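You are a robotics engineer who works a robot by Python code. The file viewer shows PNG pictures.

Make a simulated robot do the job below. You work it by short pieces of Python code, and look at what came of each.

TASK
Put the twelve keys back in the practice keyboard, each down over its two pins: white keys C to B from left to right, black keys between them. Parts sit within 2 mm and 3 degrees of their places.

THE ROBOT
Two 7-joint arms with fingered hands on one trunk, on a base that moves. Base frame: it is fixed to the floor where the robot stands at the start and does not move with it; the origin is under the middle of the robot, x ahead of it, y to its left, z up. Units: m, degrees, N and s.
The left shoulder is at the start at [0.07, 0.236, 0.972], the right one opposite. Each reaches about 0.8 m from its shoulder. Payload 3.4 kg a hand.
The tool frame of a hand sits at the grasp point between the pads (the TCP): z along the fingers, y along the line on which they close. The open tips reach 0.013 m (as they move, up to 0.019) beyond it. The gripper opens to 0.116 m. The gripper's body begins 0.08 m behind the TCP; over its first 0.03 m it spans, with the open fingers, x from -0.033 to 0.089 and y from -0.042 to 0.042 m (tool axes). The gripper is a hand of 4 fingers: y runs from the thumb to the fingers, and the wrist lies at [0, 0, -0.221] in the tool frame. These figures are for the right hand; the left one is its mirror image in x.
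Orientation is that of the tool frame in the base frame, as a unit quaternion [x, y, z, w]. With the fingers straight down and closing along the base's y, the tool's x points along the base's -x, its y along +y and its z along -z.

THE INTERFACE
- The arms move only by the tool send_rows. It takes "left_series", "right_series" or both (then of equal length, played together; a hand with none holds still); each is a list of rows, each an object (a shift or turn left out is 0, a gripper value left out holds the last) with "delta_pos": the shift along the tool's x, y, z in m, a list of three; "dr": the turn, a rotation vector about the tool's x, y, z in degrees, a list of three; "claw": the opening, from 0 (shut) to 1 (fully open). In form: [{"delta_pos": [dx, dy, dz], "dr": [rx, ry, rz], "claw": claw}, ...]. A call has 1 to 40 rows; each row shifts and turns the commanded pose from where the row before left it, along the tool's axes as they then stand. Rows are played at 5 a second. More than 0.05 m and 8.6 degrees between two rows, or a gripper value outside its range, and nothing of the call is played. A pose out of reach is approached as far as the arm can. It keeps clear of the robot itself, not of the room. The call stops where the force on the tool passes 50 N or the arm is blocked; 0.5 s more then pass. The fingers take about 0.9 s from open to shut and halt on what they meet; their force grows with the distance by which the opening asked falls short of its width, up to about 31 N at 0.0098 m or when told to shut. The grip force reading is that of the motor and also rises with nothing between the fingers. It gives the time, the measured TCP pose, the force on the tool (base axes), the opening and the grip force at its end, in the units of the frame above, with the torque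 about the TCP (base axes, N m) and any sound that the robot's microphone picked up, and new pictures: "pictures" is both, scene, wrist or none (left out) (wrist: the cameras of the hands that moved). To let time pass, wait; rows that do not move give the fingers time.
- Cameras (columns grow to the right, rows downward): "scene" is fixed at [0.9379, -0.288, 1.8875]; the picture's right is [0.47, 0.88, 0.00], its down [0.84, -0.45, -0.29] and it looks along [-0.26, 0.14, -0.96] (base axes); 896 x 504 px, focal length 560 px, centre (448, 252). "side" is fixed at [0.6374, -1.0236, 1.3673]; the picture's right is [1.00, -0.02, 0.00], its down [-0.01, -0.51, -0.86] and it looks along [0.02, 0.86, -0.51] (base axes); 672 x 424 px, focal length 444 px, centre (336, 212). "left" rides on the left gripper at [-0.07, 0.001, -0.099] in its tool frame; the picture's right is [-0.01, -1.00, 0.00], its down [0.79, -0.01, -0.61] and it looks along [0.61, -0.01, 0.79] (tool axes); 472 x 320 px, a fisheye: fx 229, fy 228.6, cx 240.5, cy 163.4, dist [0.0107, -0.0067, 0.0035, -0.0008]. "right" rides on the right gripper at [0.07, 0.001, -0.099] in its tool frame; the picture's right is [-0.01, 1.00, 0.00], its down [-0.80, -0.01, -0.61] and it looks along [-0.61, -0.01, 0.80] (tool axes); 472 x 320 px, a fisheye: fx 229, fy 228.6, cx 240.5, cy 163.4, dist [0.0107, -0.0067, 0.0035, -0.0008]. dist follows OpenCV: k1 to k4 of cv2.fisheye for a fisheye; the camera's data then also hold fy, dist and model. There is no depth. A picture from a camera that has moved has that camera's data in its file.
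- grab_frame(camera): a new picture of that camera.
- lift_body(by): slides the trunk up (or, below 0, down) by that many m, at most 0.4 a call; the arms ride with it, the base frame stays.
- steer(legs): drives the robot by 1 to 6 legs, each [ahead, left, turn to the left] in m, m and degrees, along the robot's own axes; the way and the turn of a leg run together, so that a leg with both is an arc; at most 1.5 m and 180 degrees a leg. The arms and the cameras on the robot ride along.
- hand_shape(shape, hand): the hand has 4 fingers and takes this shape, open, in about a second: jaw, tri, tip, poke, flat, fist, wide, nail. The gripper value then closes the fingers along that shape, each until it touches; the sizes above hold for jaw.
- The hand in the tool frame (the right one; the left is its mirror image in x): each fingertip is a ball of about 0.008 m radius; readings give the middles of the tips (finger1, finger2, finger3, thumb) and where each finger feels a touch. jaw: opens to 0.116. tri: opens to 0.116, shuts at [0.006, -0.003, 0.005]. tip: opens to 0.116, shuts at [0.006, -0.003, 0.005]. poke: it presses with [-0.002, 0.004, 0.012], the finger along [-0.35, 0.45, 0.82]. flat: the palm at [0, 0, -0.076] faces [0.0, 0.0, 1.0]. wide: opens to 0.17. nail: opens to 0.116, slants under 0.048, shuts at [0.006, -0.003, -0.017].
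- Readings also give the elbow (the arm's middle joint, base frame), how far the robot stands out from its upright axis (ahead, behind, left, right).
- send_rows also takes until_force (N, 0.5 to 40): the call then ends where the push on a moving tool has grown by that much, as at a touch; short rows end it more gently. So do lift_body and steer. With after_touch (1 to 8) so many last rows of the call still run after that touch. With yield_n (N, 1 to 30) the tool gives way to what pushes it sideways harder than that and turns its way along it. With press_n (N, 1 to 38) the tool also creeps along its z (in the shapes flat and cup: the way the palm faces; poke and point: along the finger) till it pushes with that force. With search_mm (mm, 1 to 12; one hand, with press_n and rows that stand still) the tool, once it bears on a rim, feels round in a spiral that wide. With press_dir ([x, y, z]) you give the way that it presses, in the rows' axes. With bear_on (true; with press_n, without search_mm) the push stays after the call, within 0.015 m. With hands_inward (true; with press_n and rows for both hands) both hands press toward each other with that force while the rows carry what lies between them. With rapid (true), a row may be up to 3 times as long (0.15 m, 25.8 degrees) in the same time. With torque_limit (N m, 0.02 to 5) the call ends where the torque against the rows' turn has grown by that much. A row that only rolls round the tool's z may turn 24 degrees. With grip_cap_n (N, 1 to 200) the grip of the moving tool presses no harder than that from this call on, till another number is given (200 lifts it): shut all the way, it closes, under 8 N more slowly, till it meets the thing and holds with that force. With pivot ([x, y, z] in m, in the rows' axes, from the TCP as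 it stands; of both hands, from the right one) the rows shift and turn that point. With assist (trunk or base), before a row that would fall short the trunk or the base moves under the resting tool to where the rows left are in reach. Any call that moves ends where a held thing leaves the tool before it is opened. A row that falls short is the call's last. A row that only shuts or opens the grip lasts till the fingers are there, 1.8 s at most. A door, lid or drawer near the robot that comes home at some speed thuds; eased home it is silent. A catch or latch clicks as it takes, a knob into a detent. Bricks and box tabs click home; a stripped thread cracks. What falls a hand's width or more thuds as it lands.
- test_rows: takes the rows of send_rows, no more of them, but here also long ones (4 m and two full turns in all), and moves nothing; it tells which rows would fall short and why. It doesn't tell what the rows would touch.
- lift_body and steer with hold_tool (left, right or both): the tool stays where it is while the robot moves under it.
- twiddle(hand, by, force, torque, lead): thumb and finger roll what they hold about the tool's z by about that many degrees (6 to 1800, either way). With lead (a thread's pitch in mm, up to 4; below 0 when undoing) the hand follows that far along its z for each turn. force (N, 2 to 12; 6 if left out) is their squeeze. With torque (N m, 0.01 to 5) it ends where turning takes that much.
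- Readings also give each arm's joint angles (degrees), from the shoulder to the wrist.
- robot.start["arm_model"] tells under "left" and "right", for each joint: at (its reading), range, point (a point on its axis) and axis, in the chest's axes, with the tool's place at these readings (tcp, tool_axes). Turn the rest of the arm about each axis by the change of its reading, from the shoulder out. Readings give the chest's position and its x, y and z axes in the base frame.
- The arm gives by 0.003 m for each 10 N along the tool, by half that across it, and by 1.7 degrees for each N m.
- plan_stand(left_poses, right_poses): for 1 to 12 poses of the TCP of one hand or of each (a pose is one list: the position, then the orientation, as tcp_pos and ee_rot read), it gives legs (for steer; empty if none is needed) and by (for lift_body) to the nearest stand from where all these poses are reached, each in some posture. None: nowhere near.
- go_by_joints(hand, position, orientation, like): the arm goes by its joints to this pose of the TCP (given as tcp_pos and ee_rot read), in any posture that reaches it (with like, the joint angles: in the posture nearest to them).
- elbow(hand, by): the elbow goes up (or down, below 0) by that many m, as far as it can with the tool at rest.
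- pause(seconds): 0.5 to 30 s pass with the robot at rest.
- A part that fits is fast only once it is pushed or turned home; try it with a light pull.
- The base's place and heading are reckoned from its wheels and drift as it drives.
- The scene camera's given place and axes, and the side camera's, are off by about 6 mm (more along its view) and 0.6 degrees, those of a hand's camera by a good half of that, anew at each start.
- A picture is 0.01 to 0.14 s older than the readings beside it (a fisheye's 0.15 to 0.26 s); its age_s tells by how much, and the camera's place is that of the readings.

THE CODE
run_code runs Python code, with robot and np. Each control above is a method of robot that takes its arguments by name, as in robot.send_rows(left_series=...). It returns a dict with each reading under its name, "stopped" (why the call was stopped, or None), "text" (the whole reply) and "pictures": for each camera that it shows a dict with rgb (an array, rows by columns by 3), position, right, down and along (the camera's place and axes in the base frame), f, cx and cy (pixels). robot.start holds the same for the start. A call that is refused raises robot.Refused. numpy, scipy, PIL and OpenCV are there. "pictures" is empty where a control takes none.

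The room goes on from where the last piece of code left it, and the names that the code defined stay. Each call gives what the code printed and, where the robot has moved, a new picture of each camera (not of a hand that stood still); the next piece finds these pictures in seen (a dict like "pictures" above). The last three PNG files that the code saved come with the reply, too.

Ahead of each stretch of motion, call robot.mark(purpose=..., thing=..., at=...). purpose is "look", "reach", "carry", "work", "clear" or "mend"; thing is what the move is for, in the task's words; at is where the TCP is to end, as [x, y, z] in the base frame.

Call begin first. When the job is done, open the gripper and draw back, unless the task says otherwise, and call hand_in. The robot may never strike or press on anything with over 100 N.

Request:
begin()

```text
The code runs in /workdir/runs/start0.
clock: 0.0
left_tcp_pos: [0.475, 0.0598, 1.0973]
left_ee_rot: [-0.001, 1.0, -0.001, 0.0]
left_ft_force: [0.1, 0.4, -0.4]
left_ft_torque: [0.01, -0.02, 0.01]
left_opening: 0.1161
left_grip_force: 0.0
left_shape: jaw
left_fingertips: [[-0.0187, 0.0663, 0.0052], [0.0192, 0.067, 0.005], [0.0192, -0.0657, 0.005], [-0.0191, -0.0666, 0.0052]]
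left_joint angles: [138.9, 2.4, -110.5, 41.9, -43.9, 115.1, -49.0]
left_elbow: [0.256, 0.2227, 1.1712]
right_tcp_pos: [0.3797, -0.2843, 1.1275]
right_ee_rot: [0.001, 1.0, 0.0, 0.0]
right_ft_force: [0.0, 0.4, 0.2]
right_ft_torque: [0.04, -0.02, -0.06]
right_opening: 0.1157
right_grip_force: 0.0
right_shape: jaw
right_fingertips: [[0.0183, 0.066, 0.0058], [-0.019, 0.0652, 0.0047], [-0.0184, -0.0658, 0.0046], [0.0193, -0.0663, 0.0051]]
right_joint angles: [-7.5, 146.6, 36.5, 76.5, -34.5, 113.8, 112.9]
right_elbow: [0.1231, -0.3724, 1.2061]
trunk travel left (down, up): [-0.479, 0.461]
robot x, y, heading: [0.002, -0.0011, -0.3]
stands out: [0.57, 0.263, 0.298, 0.449]
chest position: [0.0029, -0.0006, 0.9712]
chest axes: [[1.0, 0.0, -0.0023], [0.0, 1.0, 0.0009], [0.0023, -0.0009, 1.0]]
at 0 s; pictures: scene, right, left, side
```

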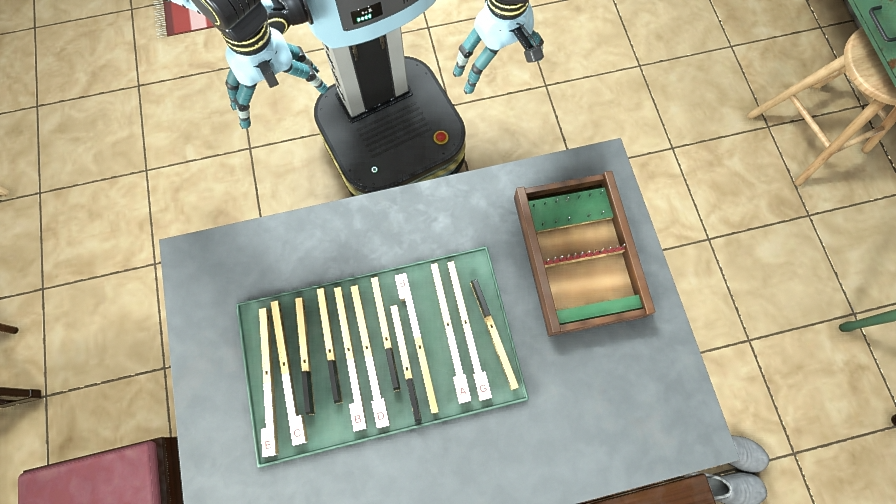

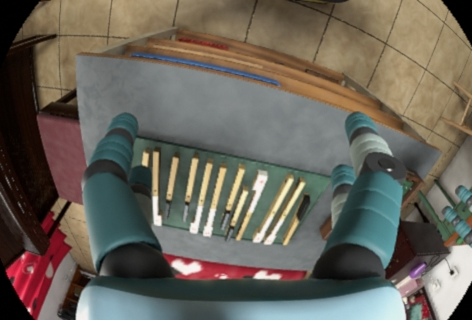

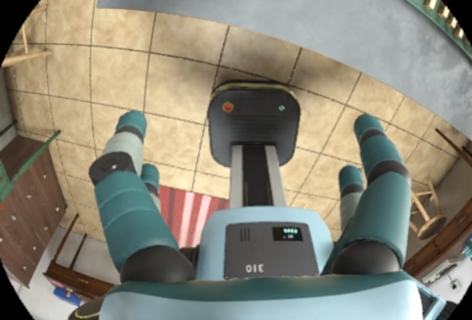

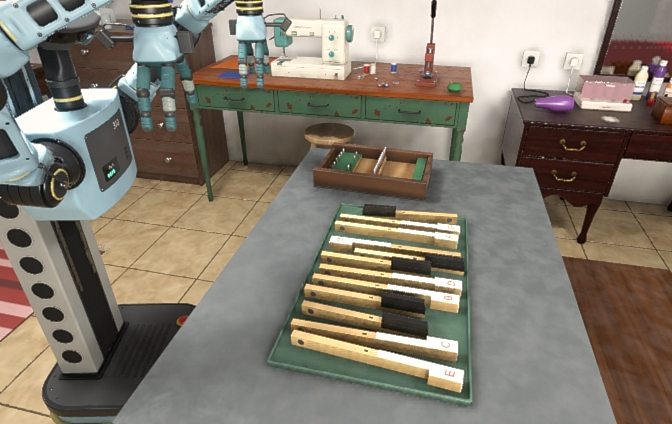

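```python
import numpy as np, cv2, json
from PIL import Image
S=robot.start
print(S.keys())
for k,p in S['pictures'].items():
    print(k,{a:(b if a!='rgb' else b.shape) for a,b in p.items()})
print(S['arm_model'])
def crop(img,box,s,name):
    im=Image.fromarray(img).crop(box); im=im.resize((im.width*s,im.height*s),Image.BICUBIC); im.save(name)
sc=S['pictures']['scene']['rgb']; sd=S['pictures']['side']['rgb']
crop(sc,(500,160,670,345),6,'a.png')
crop(sc,(230,235,540,475),4,'b.png')
crop(sd,(260,135,490,410),4,'c.png')
```

```text
dict_keys(['stopped', 'text', 'clock', 'left_tcp_pos', 'left_ee_rot', 'left_ft_force', 'left_ft_torque', 'left_opening', 'left_grip_force', 'left_shape', 'left_fingertips', 'left_joint angles', 'left_elbow', 'right_tcp_pos', 'right_ee_rot', 'right_ft_force', 'right_ft_torque', 'right_opening', 'right_grip_force', 'right_shape', 'right_fingertips', 'right_joint angles', 'right_elbow', 'trunk travel left (down, up)', 'robot x, y, heading', 'stands out', 'chest position', 'chest axes', 'pictures', 'arm_model'])
scene {'position': array([ 0.9379, -0.288 ,  1.8875]), 'right': array([0.4716, 0.8818, 0.    ]), 'down': array([ 0.8436, -0.4512, -0.291 ]), 'along': array([-0.2566,  0.1372, -0.9567]), 'f': 559.6, 'cx': 448.0, 'cy': 252.0, 'age_s': 0.031, 'rgb': (504, 896, 3)}
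right {'position': array([ 0.3098, -0.2837,  1.2266]), 'right': array([ 9.200e-03,  9.999e-01, -5.000e-04]), 'down': array([ 0.7944, -0.007 ,  0.6075]), 'along': array([ 0.6074, -0.006 , -0.7944]), 'f': 229.0, 'cx': 240.5, 'cy': 163.4, 'fy': 228.6, 'dist': array([ 0.0107, -0.0067,  0.0035, -0.0008]), 'model': 'fisheye', 'age_s': 0.227, 'rgb': (320, 472, 3)}
left {'position': array([0.5452, 0.0597, 1.1975]), 'right': array([ 0.0093, -1.    , -0.0015]), 'down': array([-0.7945, -0.0083,  0.6072]), 'along': array([-0.6072, -0.0046, -0.7945]), 'f': 229.0, 'cx': 240.5, 'cy': 163.4, 'fy': 228.6, 'dist': array([ 0.0107, -0.0067,  0.0035, -0.0008]), 'model': 'fisheye', 'age_s': 0.177, 'rgb': (320, 472, 3)}
side {'position': array([ 0.6374, -1.0236,  1.3673]), 'right': array([ 0.9997, -0.0242,  0.    ]), 'down': array([-0.0124, -0.5133, -0.8581]), 'along': array([ 0.0207,  0.8579, -0.5135]), 'f': 443.8, 'cx': 336.0, 'cy': 212.0, 'age_s': 0.03, 'rgb': (424, 672, 3)}
{'left': {'at': [138.86, 2.36, -110.52, 41.87, -43.92, 115.1, -48.98], 'range': [[-66.0, 170.0], [-23.0, 147.0], [-147.0, 147.0], [2.0, 144.0], [-164.0, 164.0], [-115.0, 115.0], [-172.0, 172.0]], 'point': [[0.0677, 0.17, 0.0001], [0.0677, 0.2369, 0.0], [0.1215, 0.2404, 0.0619], [0.2553, 0.2216, 0.2005], [0.3279, 0.1847, 0.2608], [0.4686, 0.0622, 0.3491], [0.4688, 0.0621, 0.2941]], 'axis': [[0.0, -1.0, 0.0009], [-0.7547, 0.0006, 0.6561], [-0.6555, -0.0419, -0.754], [0.6973, 0.3497, -0.6257], [-0.6816, 0.5936, -0.4279], [0.6561, 0.7547, 0.0018], [-0.0042, 0.0014, 1.0]], 'slides': [False, False, False, False, False, False, False], 'tcp': [0.4695, 0.0619, 0.1277], 'tool_axes': [[-1.0, -0.0003, -0.0042], [-0.0003, 1.0, -0.0014], [0.0042, -0.0014, -1.0]]}, 'right': {'at': [-7.52, 146.55, 36.47, 76.54, -34.49, 113.85, 112.87],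 'range': [[-66.0, 170.0], [-23.0, 147.0], [-147.0, 147.0], [2.0, 144.0], [-164.0, 164.0], [-115.0, 115.0], [-172.0, 172.0]], 'point': [[0.0677, -0.1683, 0.0004], [0.0677, -0.2352, 0.0005], [0.0765, -0.2804, 0.0684], [0.1211, -0.3716, 0.2332], [0.2003, -0.3558, 0.2945], [0.3739, -0.2827, 0.3786], [0.3742, -0.2827, 0.3236]], 'axis': [[0.0, -1.0, 0.0009], [-0.9917, 0.0001, 0.1285], [0.1073, -0.5504, 0.828], [-0.5325, 0.6714, 0.5154], [0.8415, 0.3544, 0.4078], [-0.3873, 0.9219, -0.002], [0.0043, -0.0004, -1.0]], 'slides': [False, False, False, False, False, False, False], 'tcp': [0.3749, -0.2827, 0.1572], 'tool_axes': [[-1.0, 0.0013, -0.0043], [0.0014, 1.0, -0.0004], [0.0043, -0.0004, -1.0]]}}
at 0 s; pictures: a.png, b.png, c.png
```

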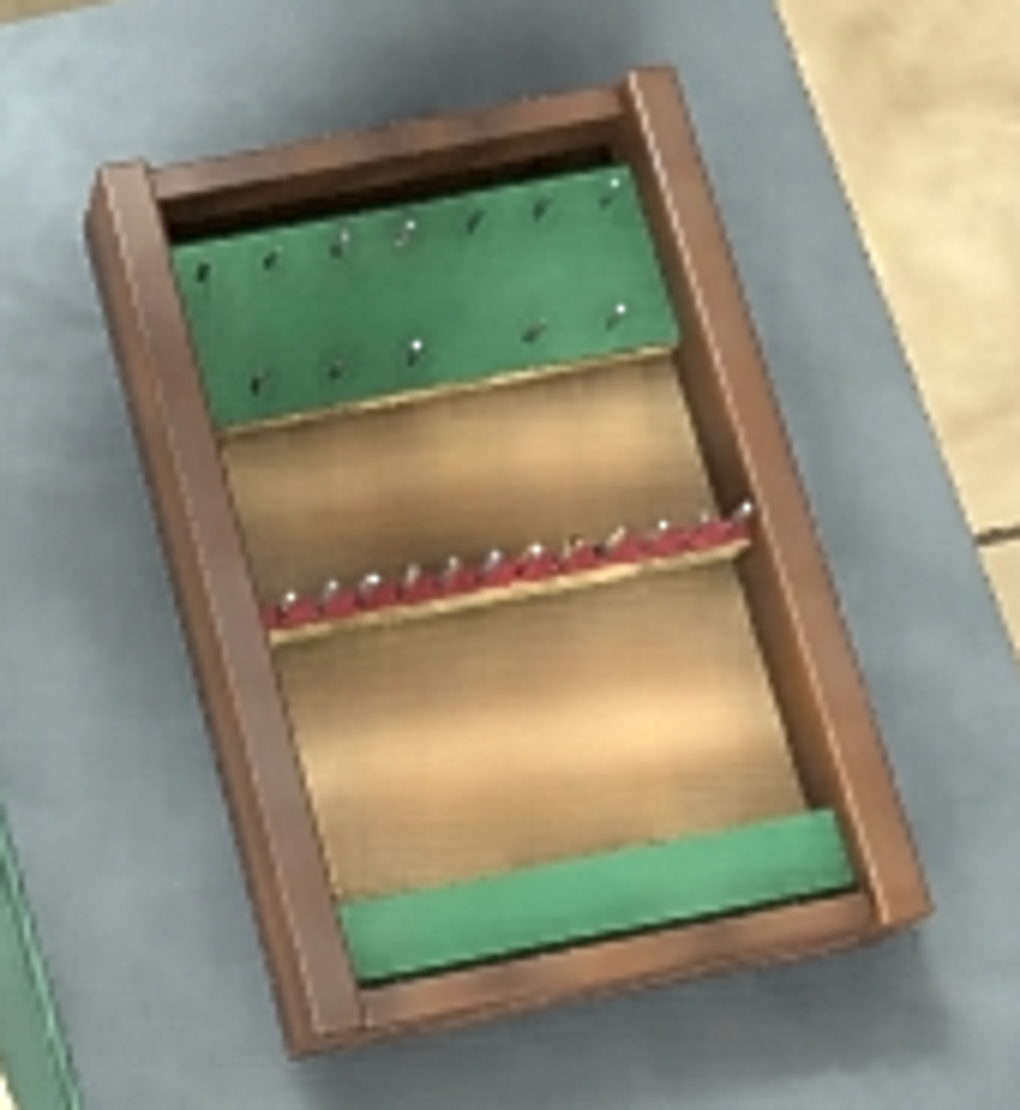

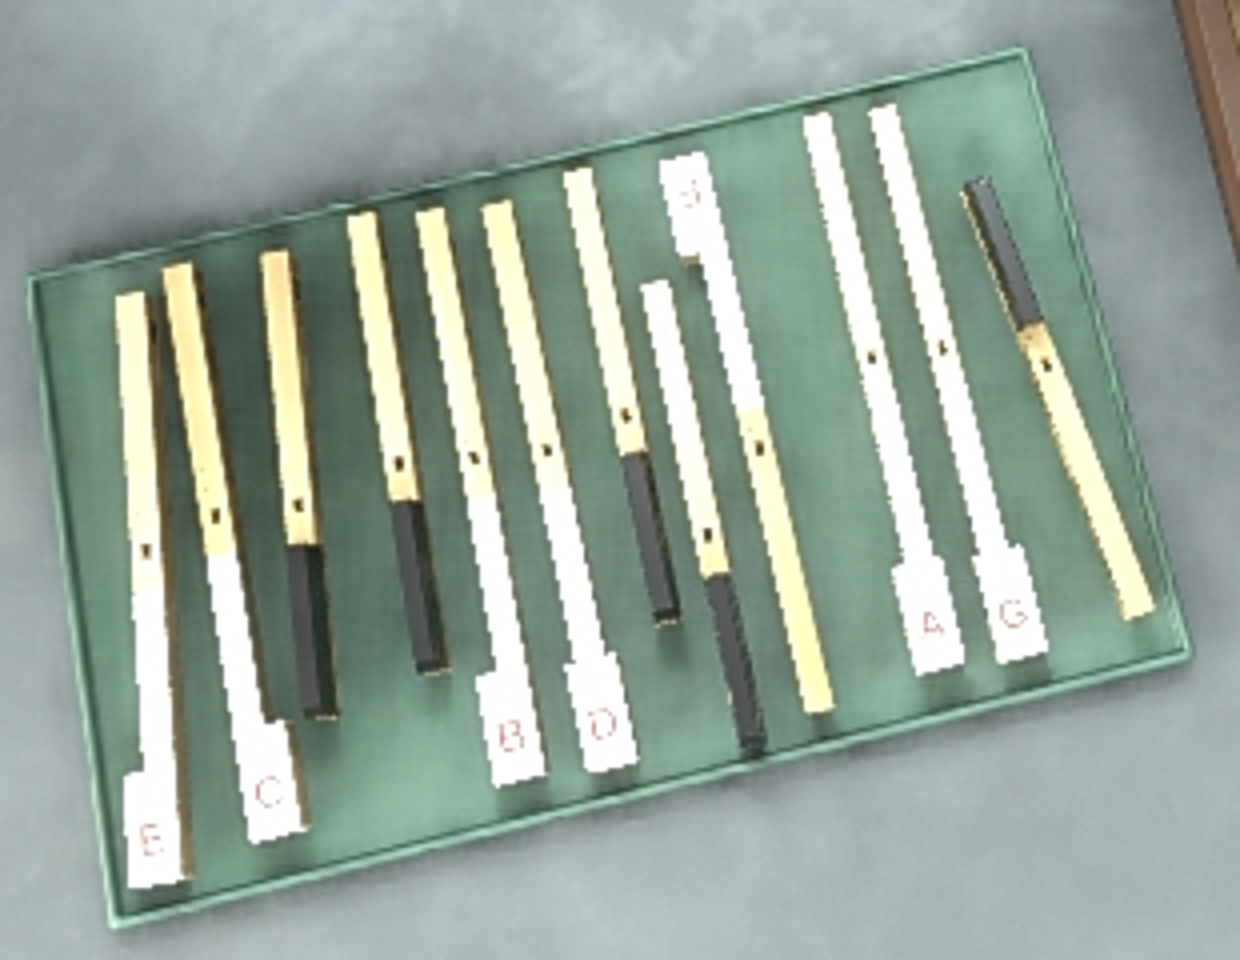

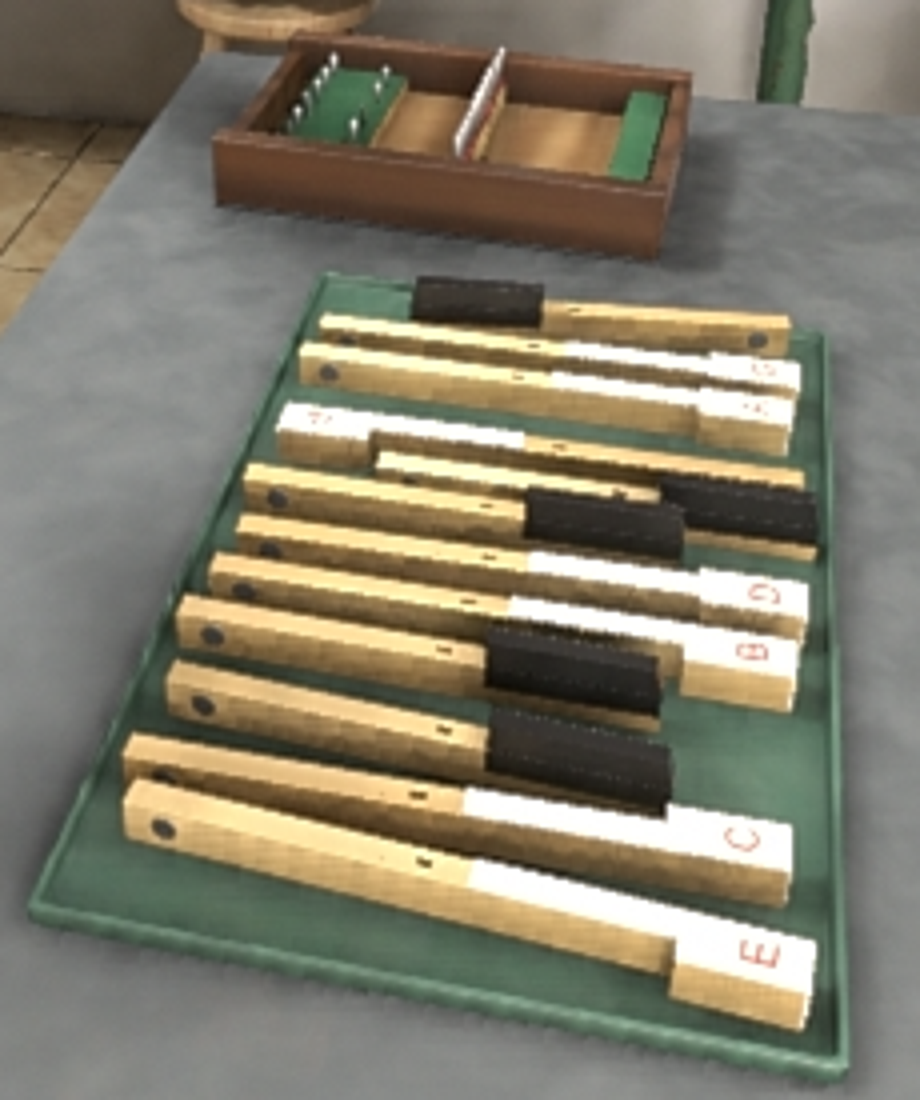

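```python
from scipy.spatial.transform import Rotation as Rot
from scipy.optimize import least_squares
def ray(c,u,v):
    x=(u-c['cx'])/c['f']; y=(v-c['cy'])/c.get('fy',c['f'])
    if c.get('model')=='fisheye':
        td=np.hypot(x,y); t=td; k=c['dist']
        for _ in range(20):
            t=td/(1+k[0]*t**2+k[1]*t**4+k[2]*t**6+k[3]*t**8)
        d=np.array([x/td*np.sin(t),y/td*np.sin(t),np.cos(t)]) if td>1e-9 else np.array([0,0,1.])
    else: d=np.array([x,y,1.])
    d=d[0]*c['right']+d[1]*c['down']+d[2]*c['along']
    return np.array(c['position']),d/np.linalg.norm(d)
def proj(c,P):
    P=np.asarray(P,float); q=P-c['position']
    x=q@c['right']; y=q@c['down']; z=q@c['along']
    if c.get('model')=='fisheye':
        r=np.hypot(x,y); t=np.arctan2(r,z); k=c['dist']
        td=t*(1+k[0]*t**2+k[1]*t**4+k[2]*t**6+k[3]*t**8)
        s=td/np.maximum(r,1e-12)
        return np.stack([c['cx']+c['f']*x*s,c['cy']+c['fy']*y*s],-1)
    return np.stack([c['cx']+c['f']*x/z,c['cy']+c['f']*y/z],-1)
def onz(c,u,v,z):
    o,d=ray(c,u,v); return o+d*(z-o[2])/d[2]
def tri(*obs):
    A=np.zeros((3,3)); b=np.zeros(3); rs=[]
    for c,u,v in obs:
        o,d=ray(c,u,v); M=np.eye(3)-np.outer(d,d); A+=M; b+=M@o; rs.append((M,o))
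    P=np.linalg.solve(A,b); return P,[float(np.linalg.norm(M@(P-o))) for M,o in rs]
SC=S['pictures']['scene']; SD=S['pictures']['side']
np.set_printoptions(precision=4,suppress=True,linewidth=150)
A=lambda x,y:(SC,500+x/6,160+y/6)
B=lambda x,y:(SC,230+x/4,235+y/4)
C=lambda x,y:(SD,260+x/4,135+y/4)
pts={'tray NR':(B(28,277),C(30,908)),'tray FR':(B(113,927),C(846,1072)),'tray NL':(B(1025,48),C(326,273)),'tray FL':(B(1192,655),C(826,333)),
'E hole':(B(146,551),C(424,861)),'C hole':(B(215,516),C(418,795)),'b1':(B(298,505),C(444,730)),'b2':(B(398,463),C(444,650)),'B':(B(473,458),C(469,602)),'D':(B(546,450),C(489,557)),'b3':(B(625,415),C(487,507)),'F':(B(759,447),C(560,447)),'A':(B(871,357),C(517,377)),'G':(B(942,348),C(533,346)),'b5':(B(1046,364),C(574,311)),
'case NR top':(A(100,166),C(214,135)),'case FR top':(A(312,1036),C(665,193)),'case FL top':(A(932,908),C(692,73)),'case NL top':(A(672,66),C(297,35)),'case FR bot':(A(290,1055),C(658,254)),
'table NL':((SC,621,138),C(203,53))}
for k,o in pts.items(): print(k,*tri(*o))
imgs=[robot.grab_frame(camera='scene') for i in range(3)]
print(type(imgs[0]), imgs[0].keys())
```

```text
tray NR [ 0.545  -0.5477  0.81  ] [0.003224863820750556, 0.003224863820750652]
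tray FR [ 0.8423 -0.6256  0.8081] [0.002015625748213314, 0.0020156257482135263]
tray NL [ 0.6759 -0.0613  0.816 ] [0.001578836461690715, 0.0015788364616907608]
tray FL [ 0.9697 -0.1369  0.8144] [0.001600819723170073, 0.0016008197231700155]
E hole [ 0.6985 -0.5433  0.8274] [0.0028912359883033092, 0.002891235988303319]
C hole [ 0.6988 -0.5087  0.8272] [0.002829758041468817, 0.002829758041468651]
b1 [ 0.7126 -0.4725  0.8274] [0.002718887124684314, 0.0027188871246842995]
b2 [ 0.7171 -0.4231  0.8278] [0.0026512370206448503, 0.002651237020645068]
B [ 0.7316 -0.391   0.8281] [0.0026610669060307237, 0.0026610669060309045]
D [ 0.7445 -0.3591  0.8286] [0.0026710489994542868, 0.002671048999454215]
b3 [ 0.7476 -0.3192  0.8282] [0.0022323100739394374, 0.002232310073939359]
F [ 0.7912 -0.2703  0.8293] [0.002101759309447764, 0.0021017593094476636]
A [ 0.7778 -0.2036  0.8294] [0.002778635136345682, 0.0027786351363456416]
G [ 0.7905 -0.172   0.8297] [0.002289848234307003, 0.0022898482343070904]
b5 [ 0.8203 -0.1318  0.8284] [0.0023602868362747856, 0.002360286836274801]
case NR top [0.6063 0.043  0.8618] [0.0029152769517091326, 0.0029152769517093078]
case FR top [ 0.8875 -0.0448  0.8611] [0.0017996590993610896, 0.0017996590993608985]
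case FL top [0.9446 0.1458 0.859 ] [0.0012456705349653137, 0.0012456705349655815]
case NL top [0.6643 0.2331 0.8548] [0.0019938402143265042, 0.001993840214326528]
case FR bot [ 0.8876 -0.0438  0.8172] [0.0015298192863780376, 0.0015298192863780805]
table NL [0.592  0.3192 0.8039] [0.004428496102447589, 0.004428496102447353]
<class 'dict'> dict_keys(['stopped', 'text', 'taken', 'pictures'])
at 0 s; pictures: none, as the robot has not moved
```

```python
def grab(cam,n=1):
    ps=[robot.grab_frame(camera=cam)['pictures'][cam] for i in range(n)]
    p=dict(ps[-1]); p['f32']=np.mean([q['rgb'].astype(np.float32) for q in ps],0); p['rgb']=np.clip(p['f32']+.5,0,255).astype(np.uint8)
    p['sd']=float(np.std(ps[0]['rgb'].astype(float)-ps[-1]['rgb'].astype(float)))
    return p
SC0=grab('scene',12); SD0=grab('side',12); print(SC0['sd'],SD0['sd'])
def ortho(c,org,ex,ey,xr,yr,res,interp=cv2.INTER_CUBIC):
    # image: up=+ex, left=+ey
    xs=np.arange(xr[1],xr[0],-res); ys=np.arange(yr[1],yr[0],-res)
    X,Y=np.meshgrid(xs,ys,indexing='ij')
    P=np.asarray(org)+X[...,None]*np.asarray(ex)+Y[...,None]*np.asarray(ey)
    uv=proj(c,P).astype(np.float32)
    return cv2.remap(c['rgb'],uv[...,0]-PO,uv[...,1]-PO,interp)
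PO=0.5
th=np.radians(-17.2); ex=np.array([np.cos(th),np.sin(th),0]); ey=np.array([-np.sin(th),np.cos(th),0])
o=ortho(SC0,[0.775,0.094,0.845],ex,ey,(-.17,.17),(-.12,.12),0.0003); Image.fromarray(o).save('a.png')
o=ortho(SC0,[0.76,-0.34,0.828],ex,ey,(-.18,.18),(-.28,.28),0.0004); Image.fromarray(o).save('b.png')
crop(SD0['rgb'],(305,138,440,205),9,'c.png')
```

```text
1.1333817356029854 1.0990959506234999
at 0 s; pictures: a.png, b.png, c.png
```

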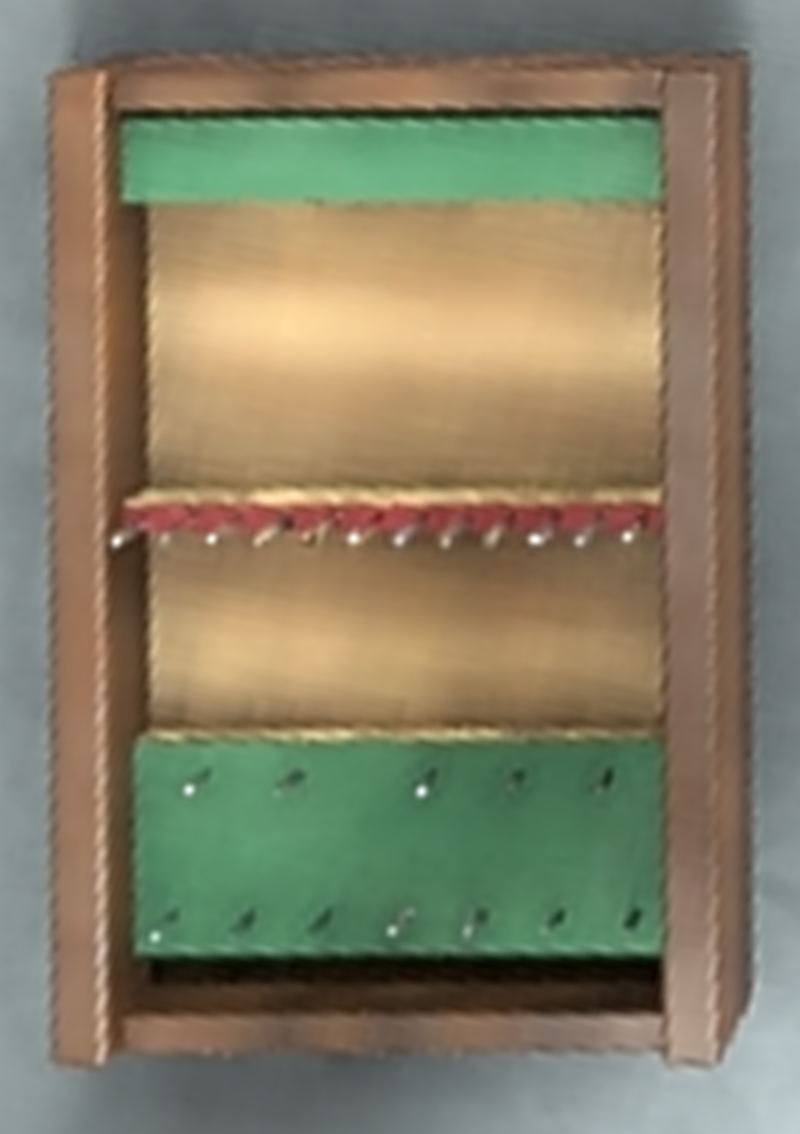

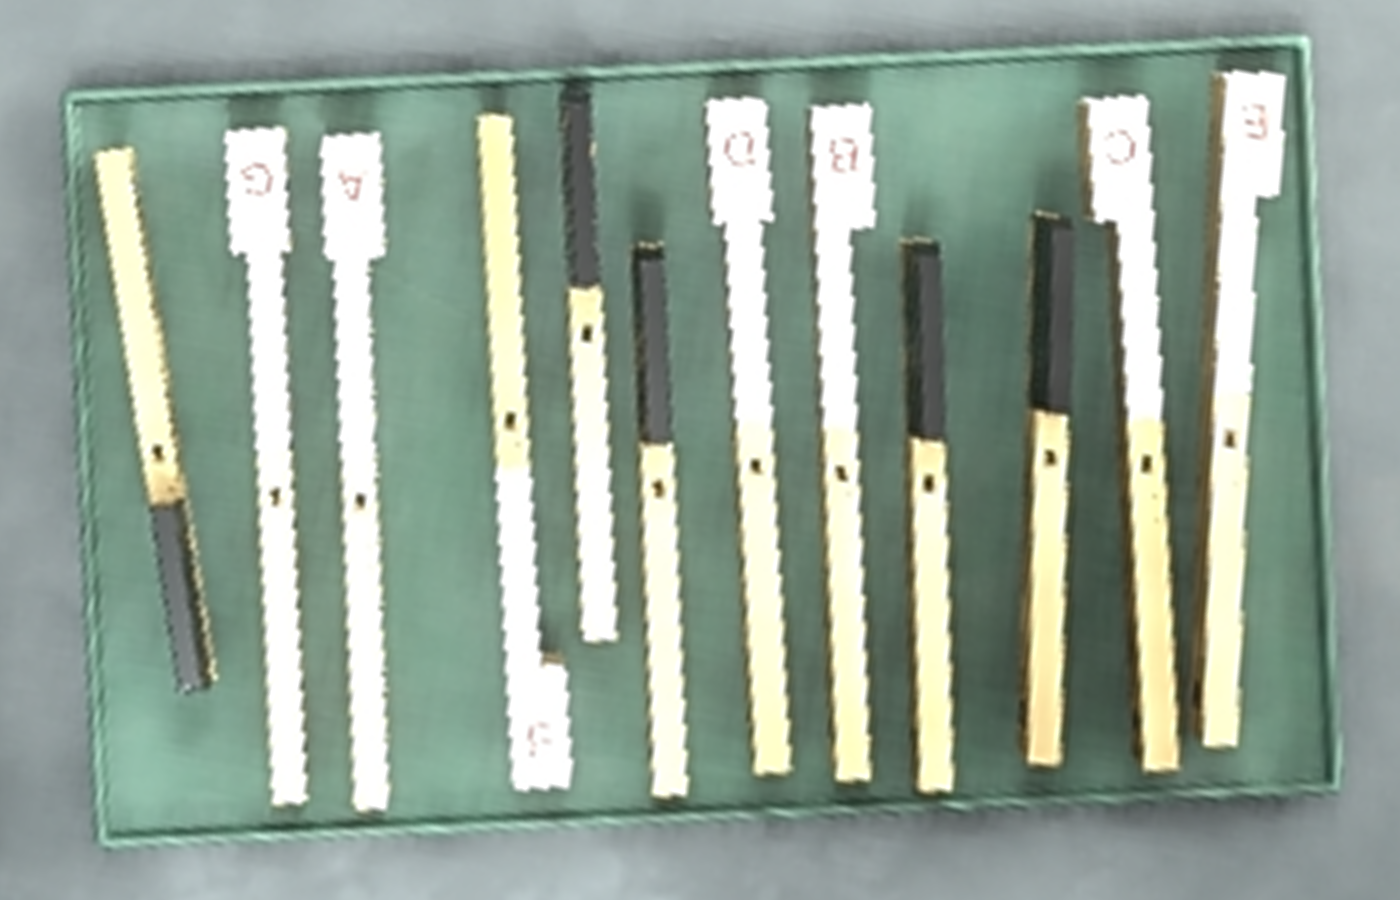

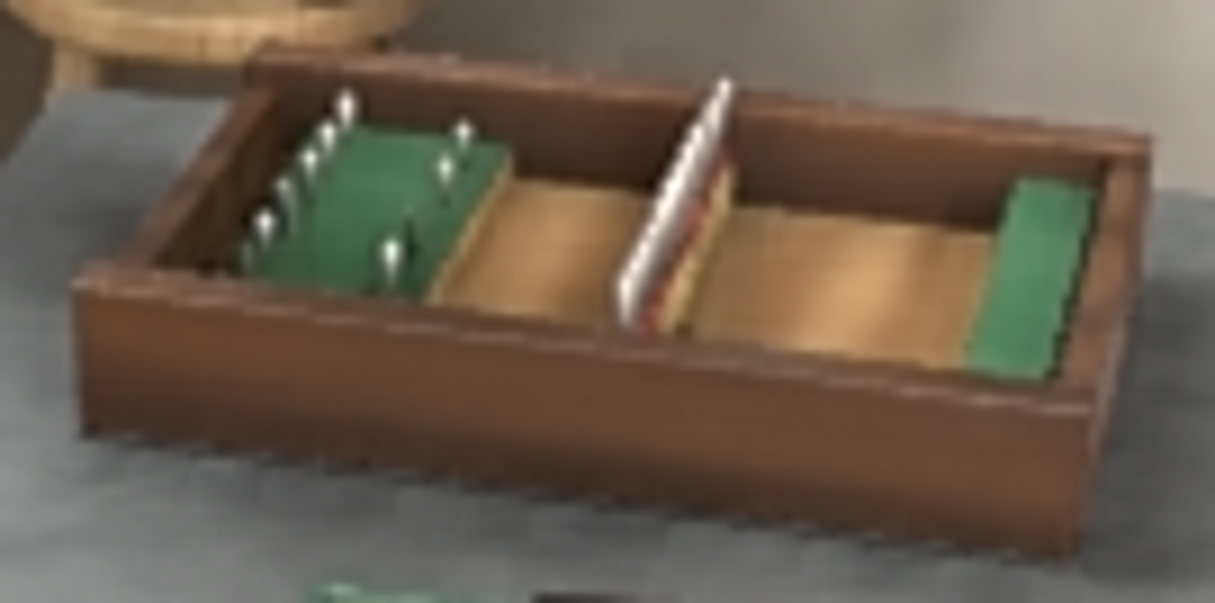

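```python
for uv in [(160,240),(621,138),(733,462)]: print(onz(SC,*uv,0.805))
print('base front',[onz(SC,*uv,z) for uv,z in [((356,194),0.25),((460,155),0.25),((318,100),.25),((425,60),.25)]])
RC0=grab('right',6); LC0=grab('left',6)
crop(RC0['rgb'],(0,0,472,320),3,'a.png'); crop(SD0['rgb'],(0,0,336,424),3,'b.png')
crop(SD0['rgb'],(280,240,480,400),7,'c.png')
AM=S['arm_model']
def fk_chest(side,q):
    m=AM[side]; R=np.eye(3); t=np.zeros(3); pts=[]
    for i in range(7):
        a=np.array(m['axis'][i]); a=a/np.linalg.norm(a); p=np.array(m['point'][i])
        pts.append(R@p+t)
        Ri=Rot.from_rotvec(a*np.radians(q[i]-m['at'][i])).as_matrix()
        t=R@(p-Ri@p)+t; R=R@Ri
    return R@np.array(m['tcp'])+t, R@np.array(m['tool_axes']).T, pts
for s in ['left','right']:
    P=np.array(AM[s]['point']); print(np.linalg.norm(P[3]-P[1]),np.linalg.norm(P[5]-P[3]))
    print(fk_chest(s,[0,0,0,2,0,0,0]))
```

```text
[ 0.3486 -0.6376  0.805 ]
[0.5969 0.3172 0.805 ]
[1.2427 0.1355 0.805 ]
base front [array([ 0.1929, -0.2191,  0.25  ]), array([0.2283, 0.1354, 0.25  ]), array([-0.1728, -0.1856,  0.25  ]), array([-0.1427,  0.2008,  0.25  ])]
0.2750056363058765 0.30493804288740356
(array([ 0.0881,  0.2363, -0.7991]), array([[ 0.0001,  0.9993,  0.0375],
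       [ 1.    , -0.0001, -0.0008],
       [-0.0008,  0.0375, -0.9993]]), [array([0.0677, 0.17  , 0.0001]), array([0.0677, 0.2369, 0.0001]), array([ 0.0679,  0.2369, -0.082 ]), array([ 0.097 ,  0.2367, -0.2734]), array([ 0.072 ,  0.2366, -0.3716]), array([ 0.0797,  0.2364, -0.5778]), array([ 0.0818,  0.2364, -0.6328])])
0.27496510687721815 0.30488064877915755
(array([ 0.0879, -0.2358, -0.7985]), array([[-0.0002,  0.9993,  0.0372],
       [ 1.    ,  0.0001, -0.0009],
       [-0.0009,  0.0372, -0.9993]]), [array([ 0.0677, -0.1683,  0.0004]), array([ 0.0677, -0.2352,  0.0005]), array([ 0.0679, -0.2352, -0.0815]), array([ 0.097 , -0.2354, -0.2729]), array([ 0.0719, -0.2355, -0.3711]), array([ 0.0796, -0.2357, -0.5773]), array([ 0.0816, -0.2357, -0.6323])])
at 0 s; pictures: a.png, b.png, c.png
```

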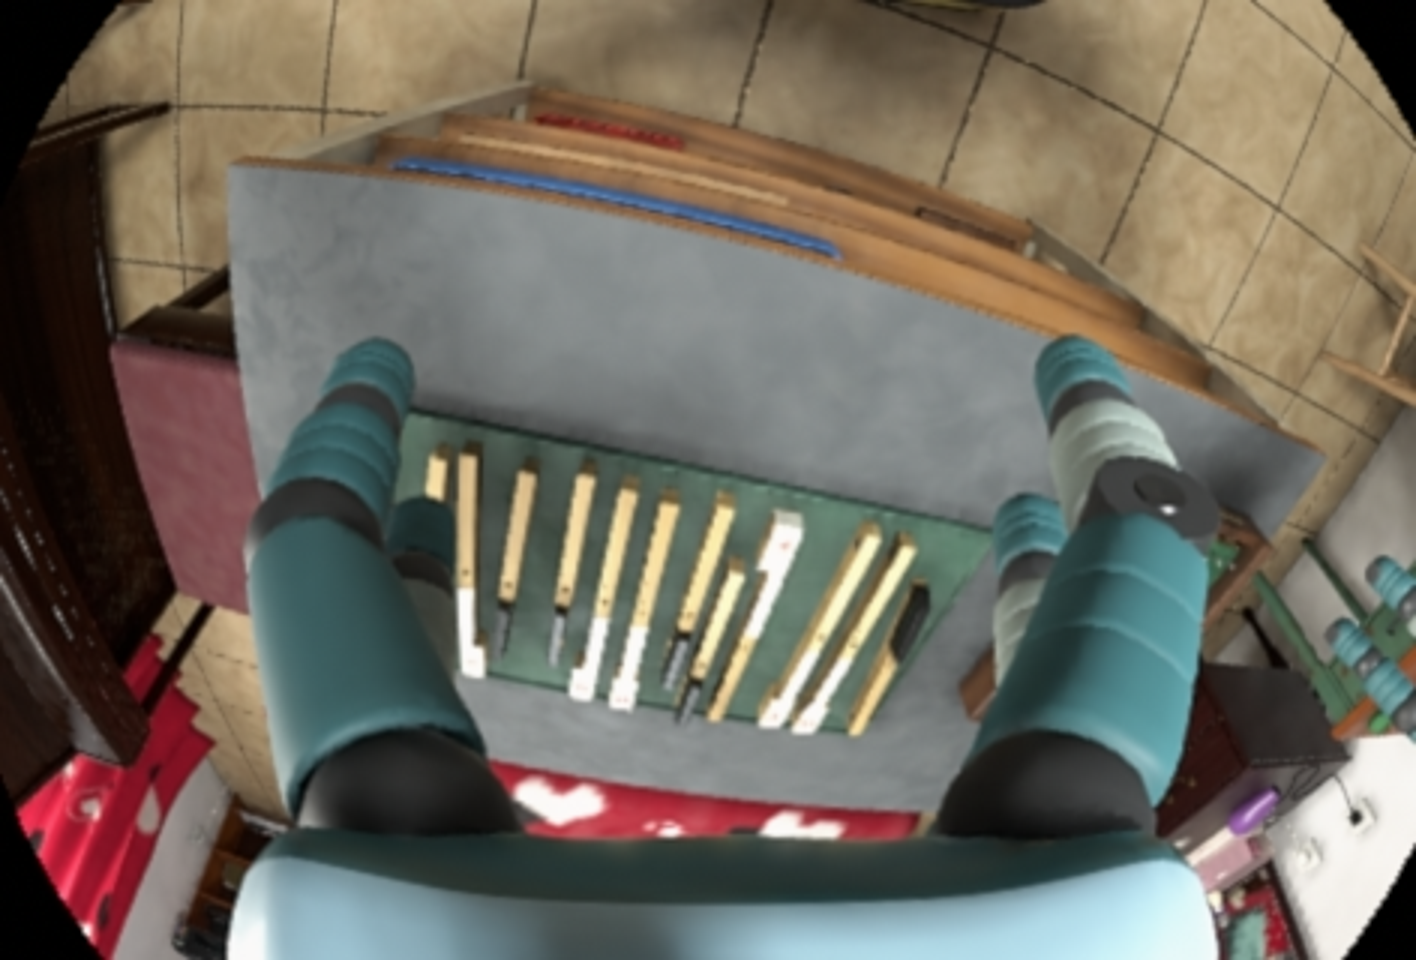

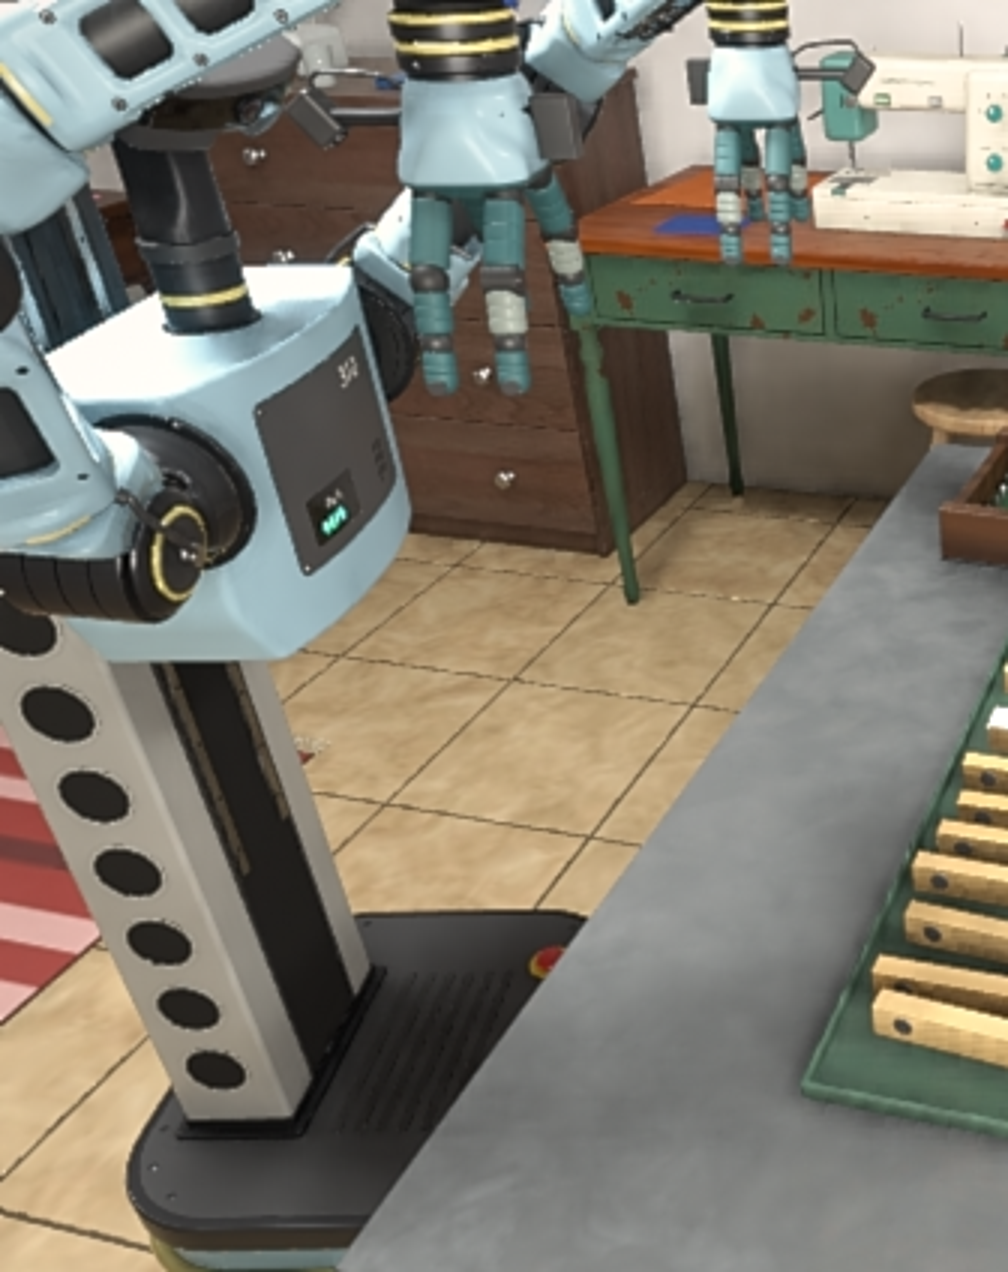

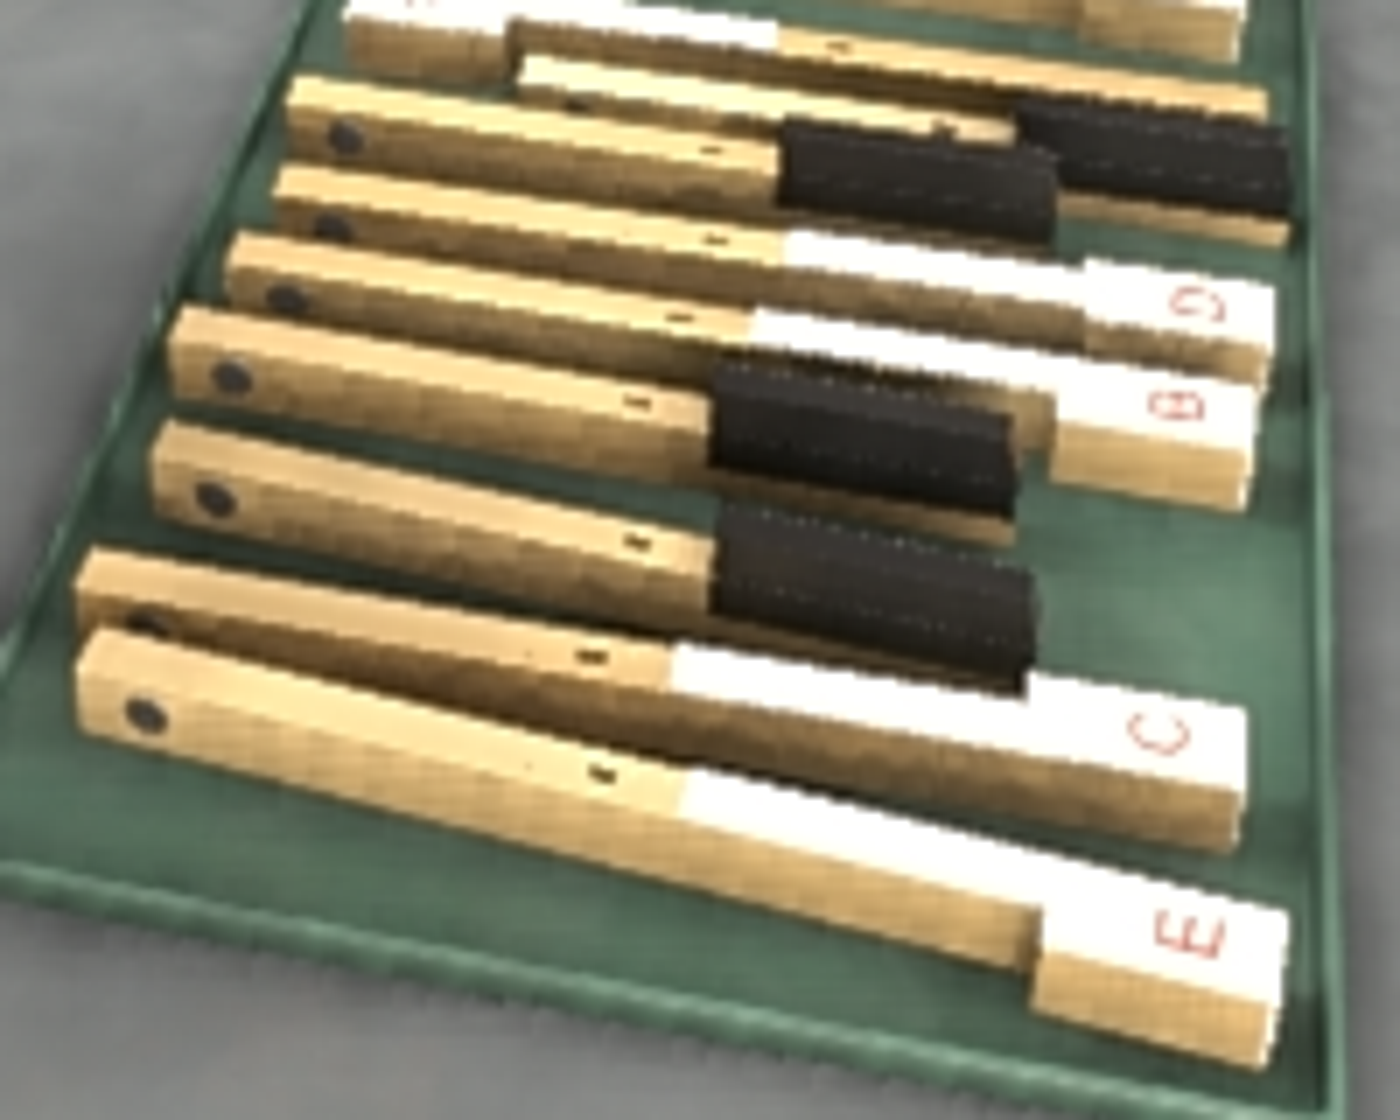

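```python
D_=lambda x,y:(SD,305+x/9,138+y/9)
for k,o in {'bal top L':(A(746,508),D_(724,82)),'bal top R':(A(290,597),D_(625,285)),'wpin top L':(A(615,184),D_(347,95)),'wpin base L':(A(604,207),D_(345,130)),'bpin top L':(A(620,310),D_(464,122)),'bpin base L':(A(609,330),D_(462,156)),
 'front felt LB':(A(678,345),D_(507,143)),'back felt LF':(A(833,808),D_(1018,180)),'rail LB':(A(745,535),D_(735,160)),'floor L':(A(672,360),D_(512,178))}.items(): print(k,*tri(*o))
n=np.array([0.968,-0.252,0]); t=np.array([0.252,0.968,0])
for uv,z in [((525,85),0),((1030,235),0),((235,163),.805),((1325,455),.805)]:
    P=onz(RC0,uv[0]/3,uv[1]/3,z); print(P,P@n,P@t)
o=ortho(SC0,[0,0,0.2],[1,0,0],[0,1,0],(-.4,.4),(-.4,.4),0.001); Image.fromarray(o).save('a.png')
o2=ortho(LC0,[0,0,0.2],[1,0,0],[0,1,0],(-.4,.4),(-.4,.4),0.001); Image.fromarray(np.hstack([o,o2])).save('a.png')
o3=ortho(LC0,[0,0,0.0],[1,0,0],[0,1,0],(-1.5,1),(-1.5,1.5),0.003); Image.fromarray(o3).save('b.png')
kp={'b5':((158,453),(114,149)),'G':((275,496),(290,805)),'A':((360,500),(371,810)),'F':((510,420),(494,115)),'b4':((587,333),(599,642)),'b3':((658,488),(670,797)),'D':((756,466),(773,775)),'B':((841,473),(853,782)),'b2':((929,483),(936,792)),'b1':((1050,457),(1044,768)),'C':((1146,464),(1161,771)),'E':((1230,438),(1219,747))}
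def o2w(p): return np.array([0.76,-0.34,0.828])+(0.18-p[1]*.0004)*ex+(0.28-p[0]*.0004)*ey
K0={}
for k,(h,b) in kp.items():
    h=o2w(h); b=o2w(b); d=b-h; K0[k]=(h,np.degrees(np.arctan2(d[1],d[0]))); print(k,h,K0[k][1],np.linalg.norm(d),h@n,h@t)
def Rdown(yaw): # tool x along yaw, z down
    c,s=np.cos(np.radians(yaw)),np.sin(np.radians(yaw)); return np.array([[c,s,0],[s,-c,0],[0,0,-1.]])
def pose(p,yaw): return list(map(float,p))+list(map(float,Rot.from_matrix(Rdown(yaw)).as_quat()))
def dirv(y): return np.array([np.cos(np.radians(y)),np.sin(np.radians(y)),0])
ps=[pose(K0[k][0]-0.055*dirv(K0[k][1]),K0[k][1]) for k in ['E','b4','G','b5','F','B']]+[pose(np.array([0.78,0.09,0.86])-0.055*ex+s*ey,-17.2) for s in(-.075,.075)]
print(robot.plan_stand(right_poses=ps)['text']); print(robot.plan_stand(left_poses=ps)['text'])
```

```text
bal top L [0.8095 0.1609 0.8727] [0.0016531566202032256, 0.0016531566202033496]
bal top R [0.7649 0.0195 0.8688] [0.0025377524598220015, 0.002537752459822166]
wpin top L [0.6913 0.1926 0.8558] [0.002426649113619443, 0.0024266491136193283]
wpin base L [0.6921 0.1909 0.8436] [0.003976293621787459, 0.003976293621787563]
bpin top L [0.729  0.1702 0.8552] [0.0031999746604678535, 0.003199974660467871]
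bpin base L [0.7297 0.1687 0.8436] [0.004439627329334252, 0.004439627329334096]
front felt LB [0.745  0.1873 0.8402] [0.003712313513047665, 0.0037123135130475975]
back felt LF [0.9028 0.1418 0.8463] [0.0017450195191571517, 0.0017450195191571817]
rail LB [0.8145 0.1683 0.8428] [0.00045271258922511035, 0.0004527125892254106]
floor L [0.7467 0.1883 0.8274] [0.0032830051000127215, 0.0032830051000128607]
[ 0.3666 -0.6225  0.    ] 0.5117007033660187 -0.5102341250388172
[0.6358 0.3042 0.    ] 0.5387844746334797 0.45467119430118236
[ 0.3434 -0.6211  0.805 ] 0.4889652982758669 -0.5147123944258722
[0.5932 0.3154 0.805 ] 0.4947322283471082 0.4547706695076827
b5 [ 0.823  -0.1325  0.828 ] -8.964380675790489 0.12286708265438717 0.8300286316969419 0.0790872233601759
G [ 0.7927 -0.1722  0.828 ] 165.5791668640721 0.1237455453743688 0.8107117986320492 0.03310622064619549
A [ 0.7811 -0.2042  0.828 ] 164.83222340581239 0.12407803995872906 0.807565515682631 -0.0007947029884520429
F [ 0.7939 -0.2709  0.828 ] -14.197072378616104 0.12216775351949462 0.8368098932320196 -0.06220486382319348
b4 [ 0.8181 -0.3107  0.828 ] 165.0239612403855 0.12369316876852983 0.8701811540136996 -0.09456501315661145
b3 [ 0.7504 -0.3195  0.828 ] 165.02396124038555 0.12369316876852991 0.8069363922953432 -0.12012113983630036
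D [ 0.7473 -0.3595  0.828 ] 165.9490204188476 0.12378691368638284 0.8139454000556618 -0.15969140701325782
B [ 0.7345 -0.3912  0.828 ] 165.0239612403855 0.12369316876852983 0.8096000436464689 -0.19353771235368
b2 [ 0.7203 -0.4236  0.828 ] 164.097740676739 0.1236317111424087 0.8040009954832759 -0.22852847285965136
b1 [ 0.7159 -0.4729  0.828 ] 161.69475229872364 0.12442314897156391 0.8121900276008995 -0.27736446095384815
C [ 0.7019 -0.5088  0.828 ] 165.59724352283413 0.12294649242658352 0.8076444041128803 -0.31560736898011055
E [ 0.7019 -0.5439  0.828 ] 160.76120536073284 0.123678292355611 0.8165070618592836 -0.3496547844037535
legs: [[0.15, -0.15, 0.0], [0.0, 0.0, 60.0]]
by: 0.1
legs: [[0.15, -0.225, 0.0], [0.0, 0.0, -60.0]]
by: 0.1
at 0 s; pictures: scene, side, a.png, b.png
```

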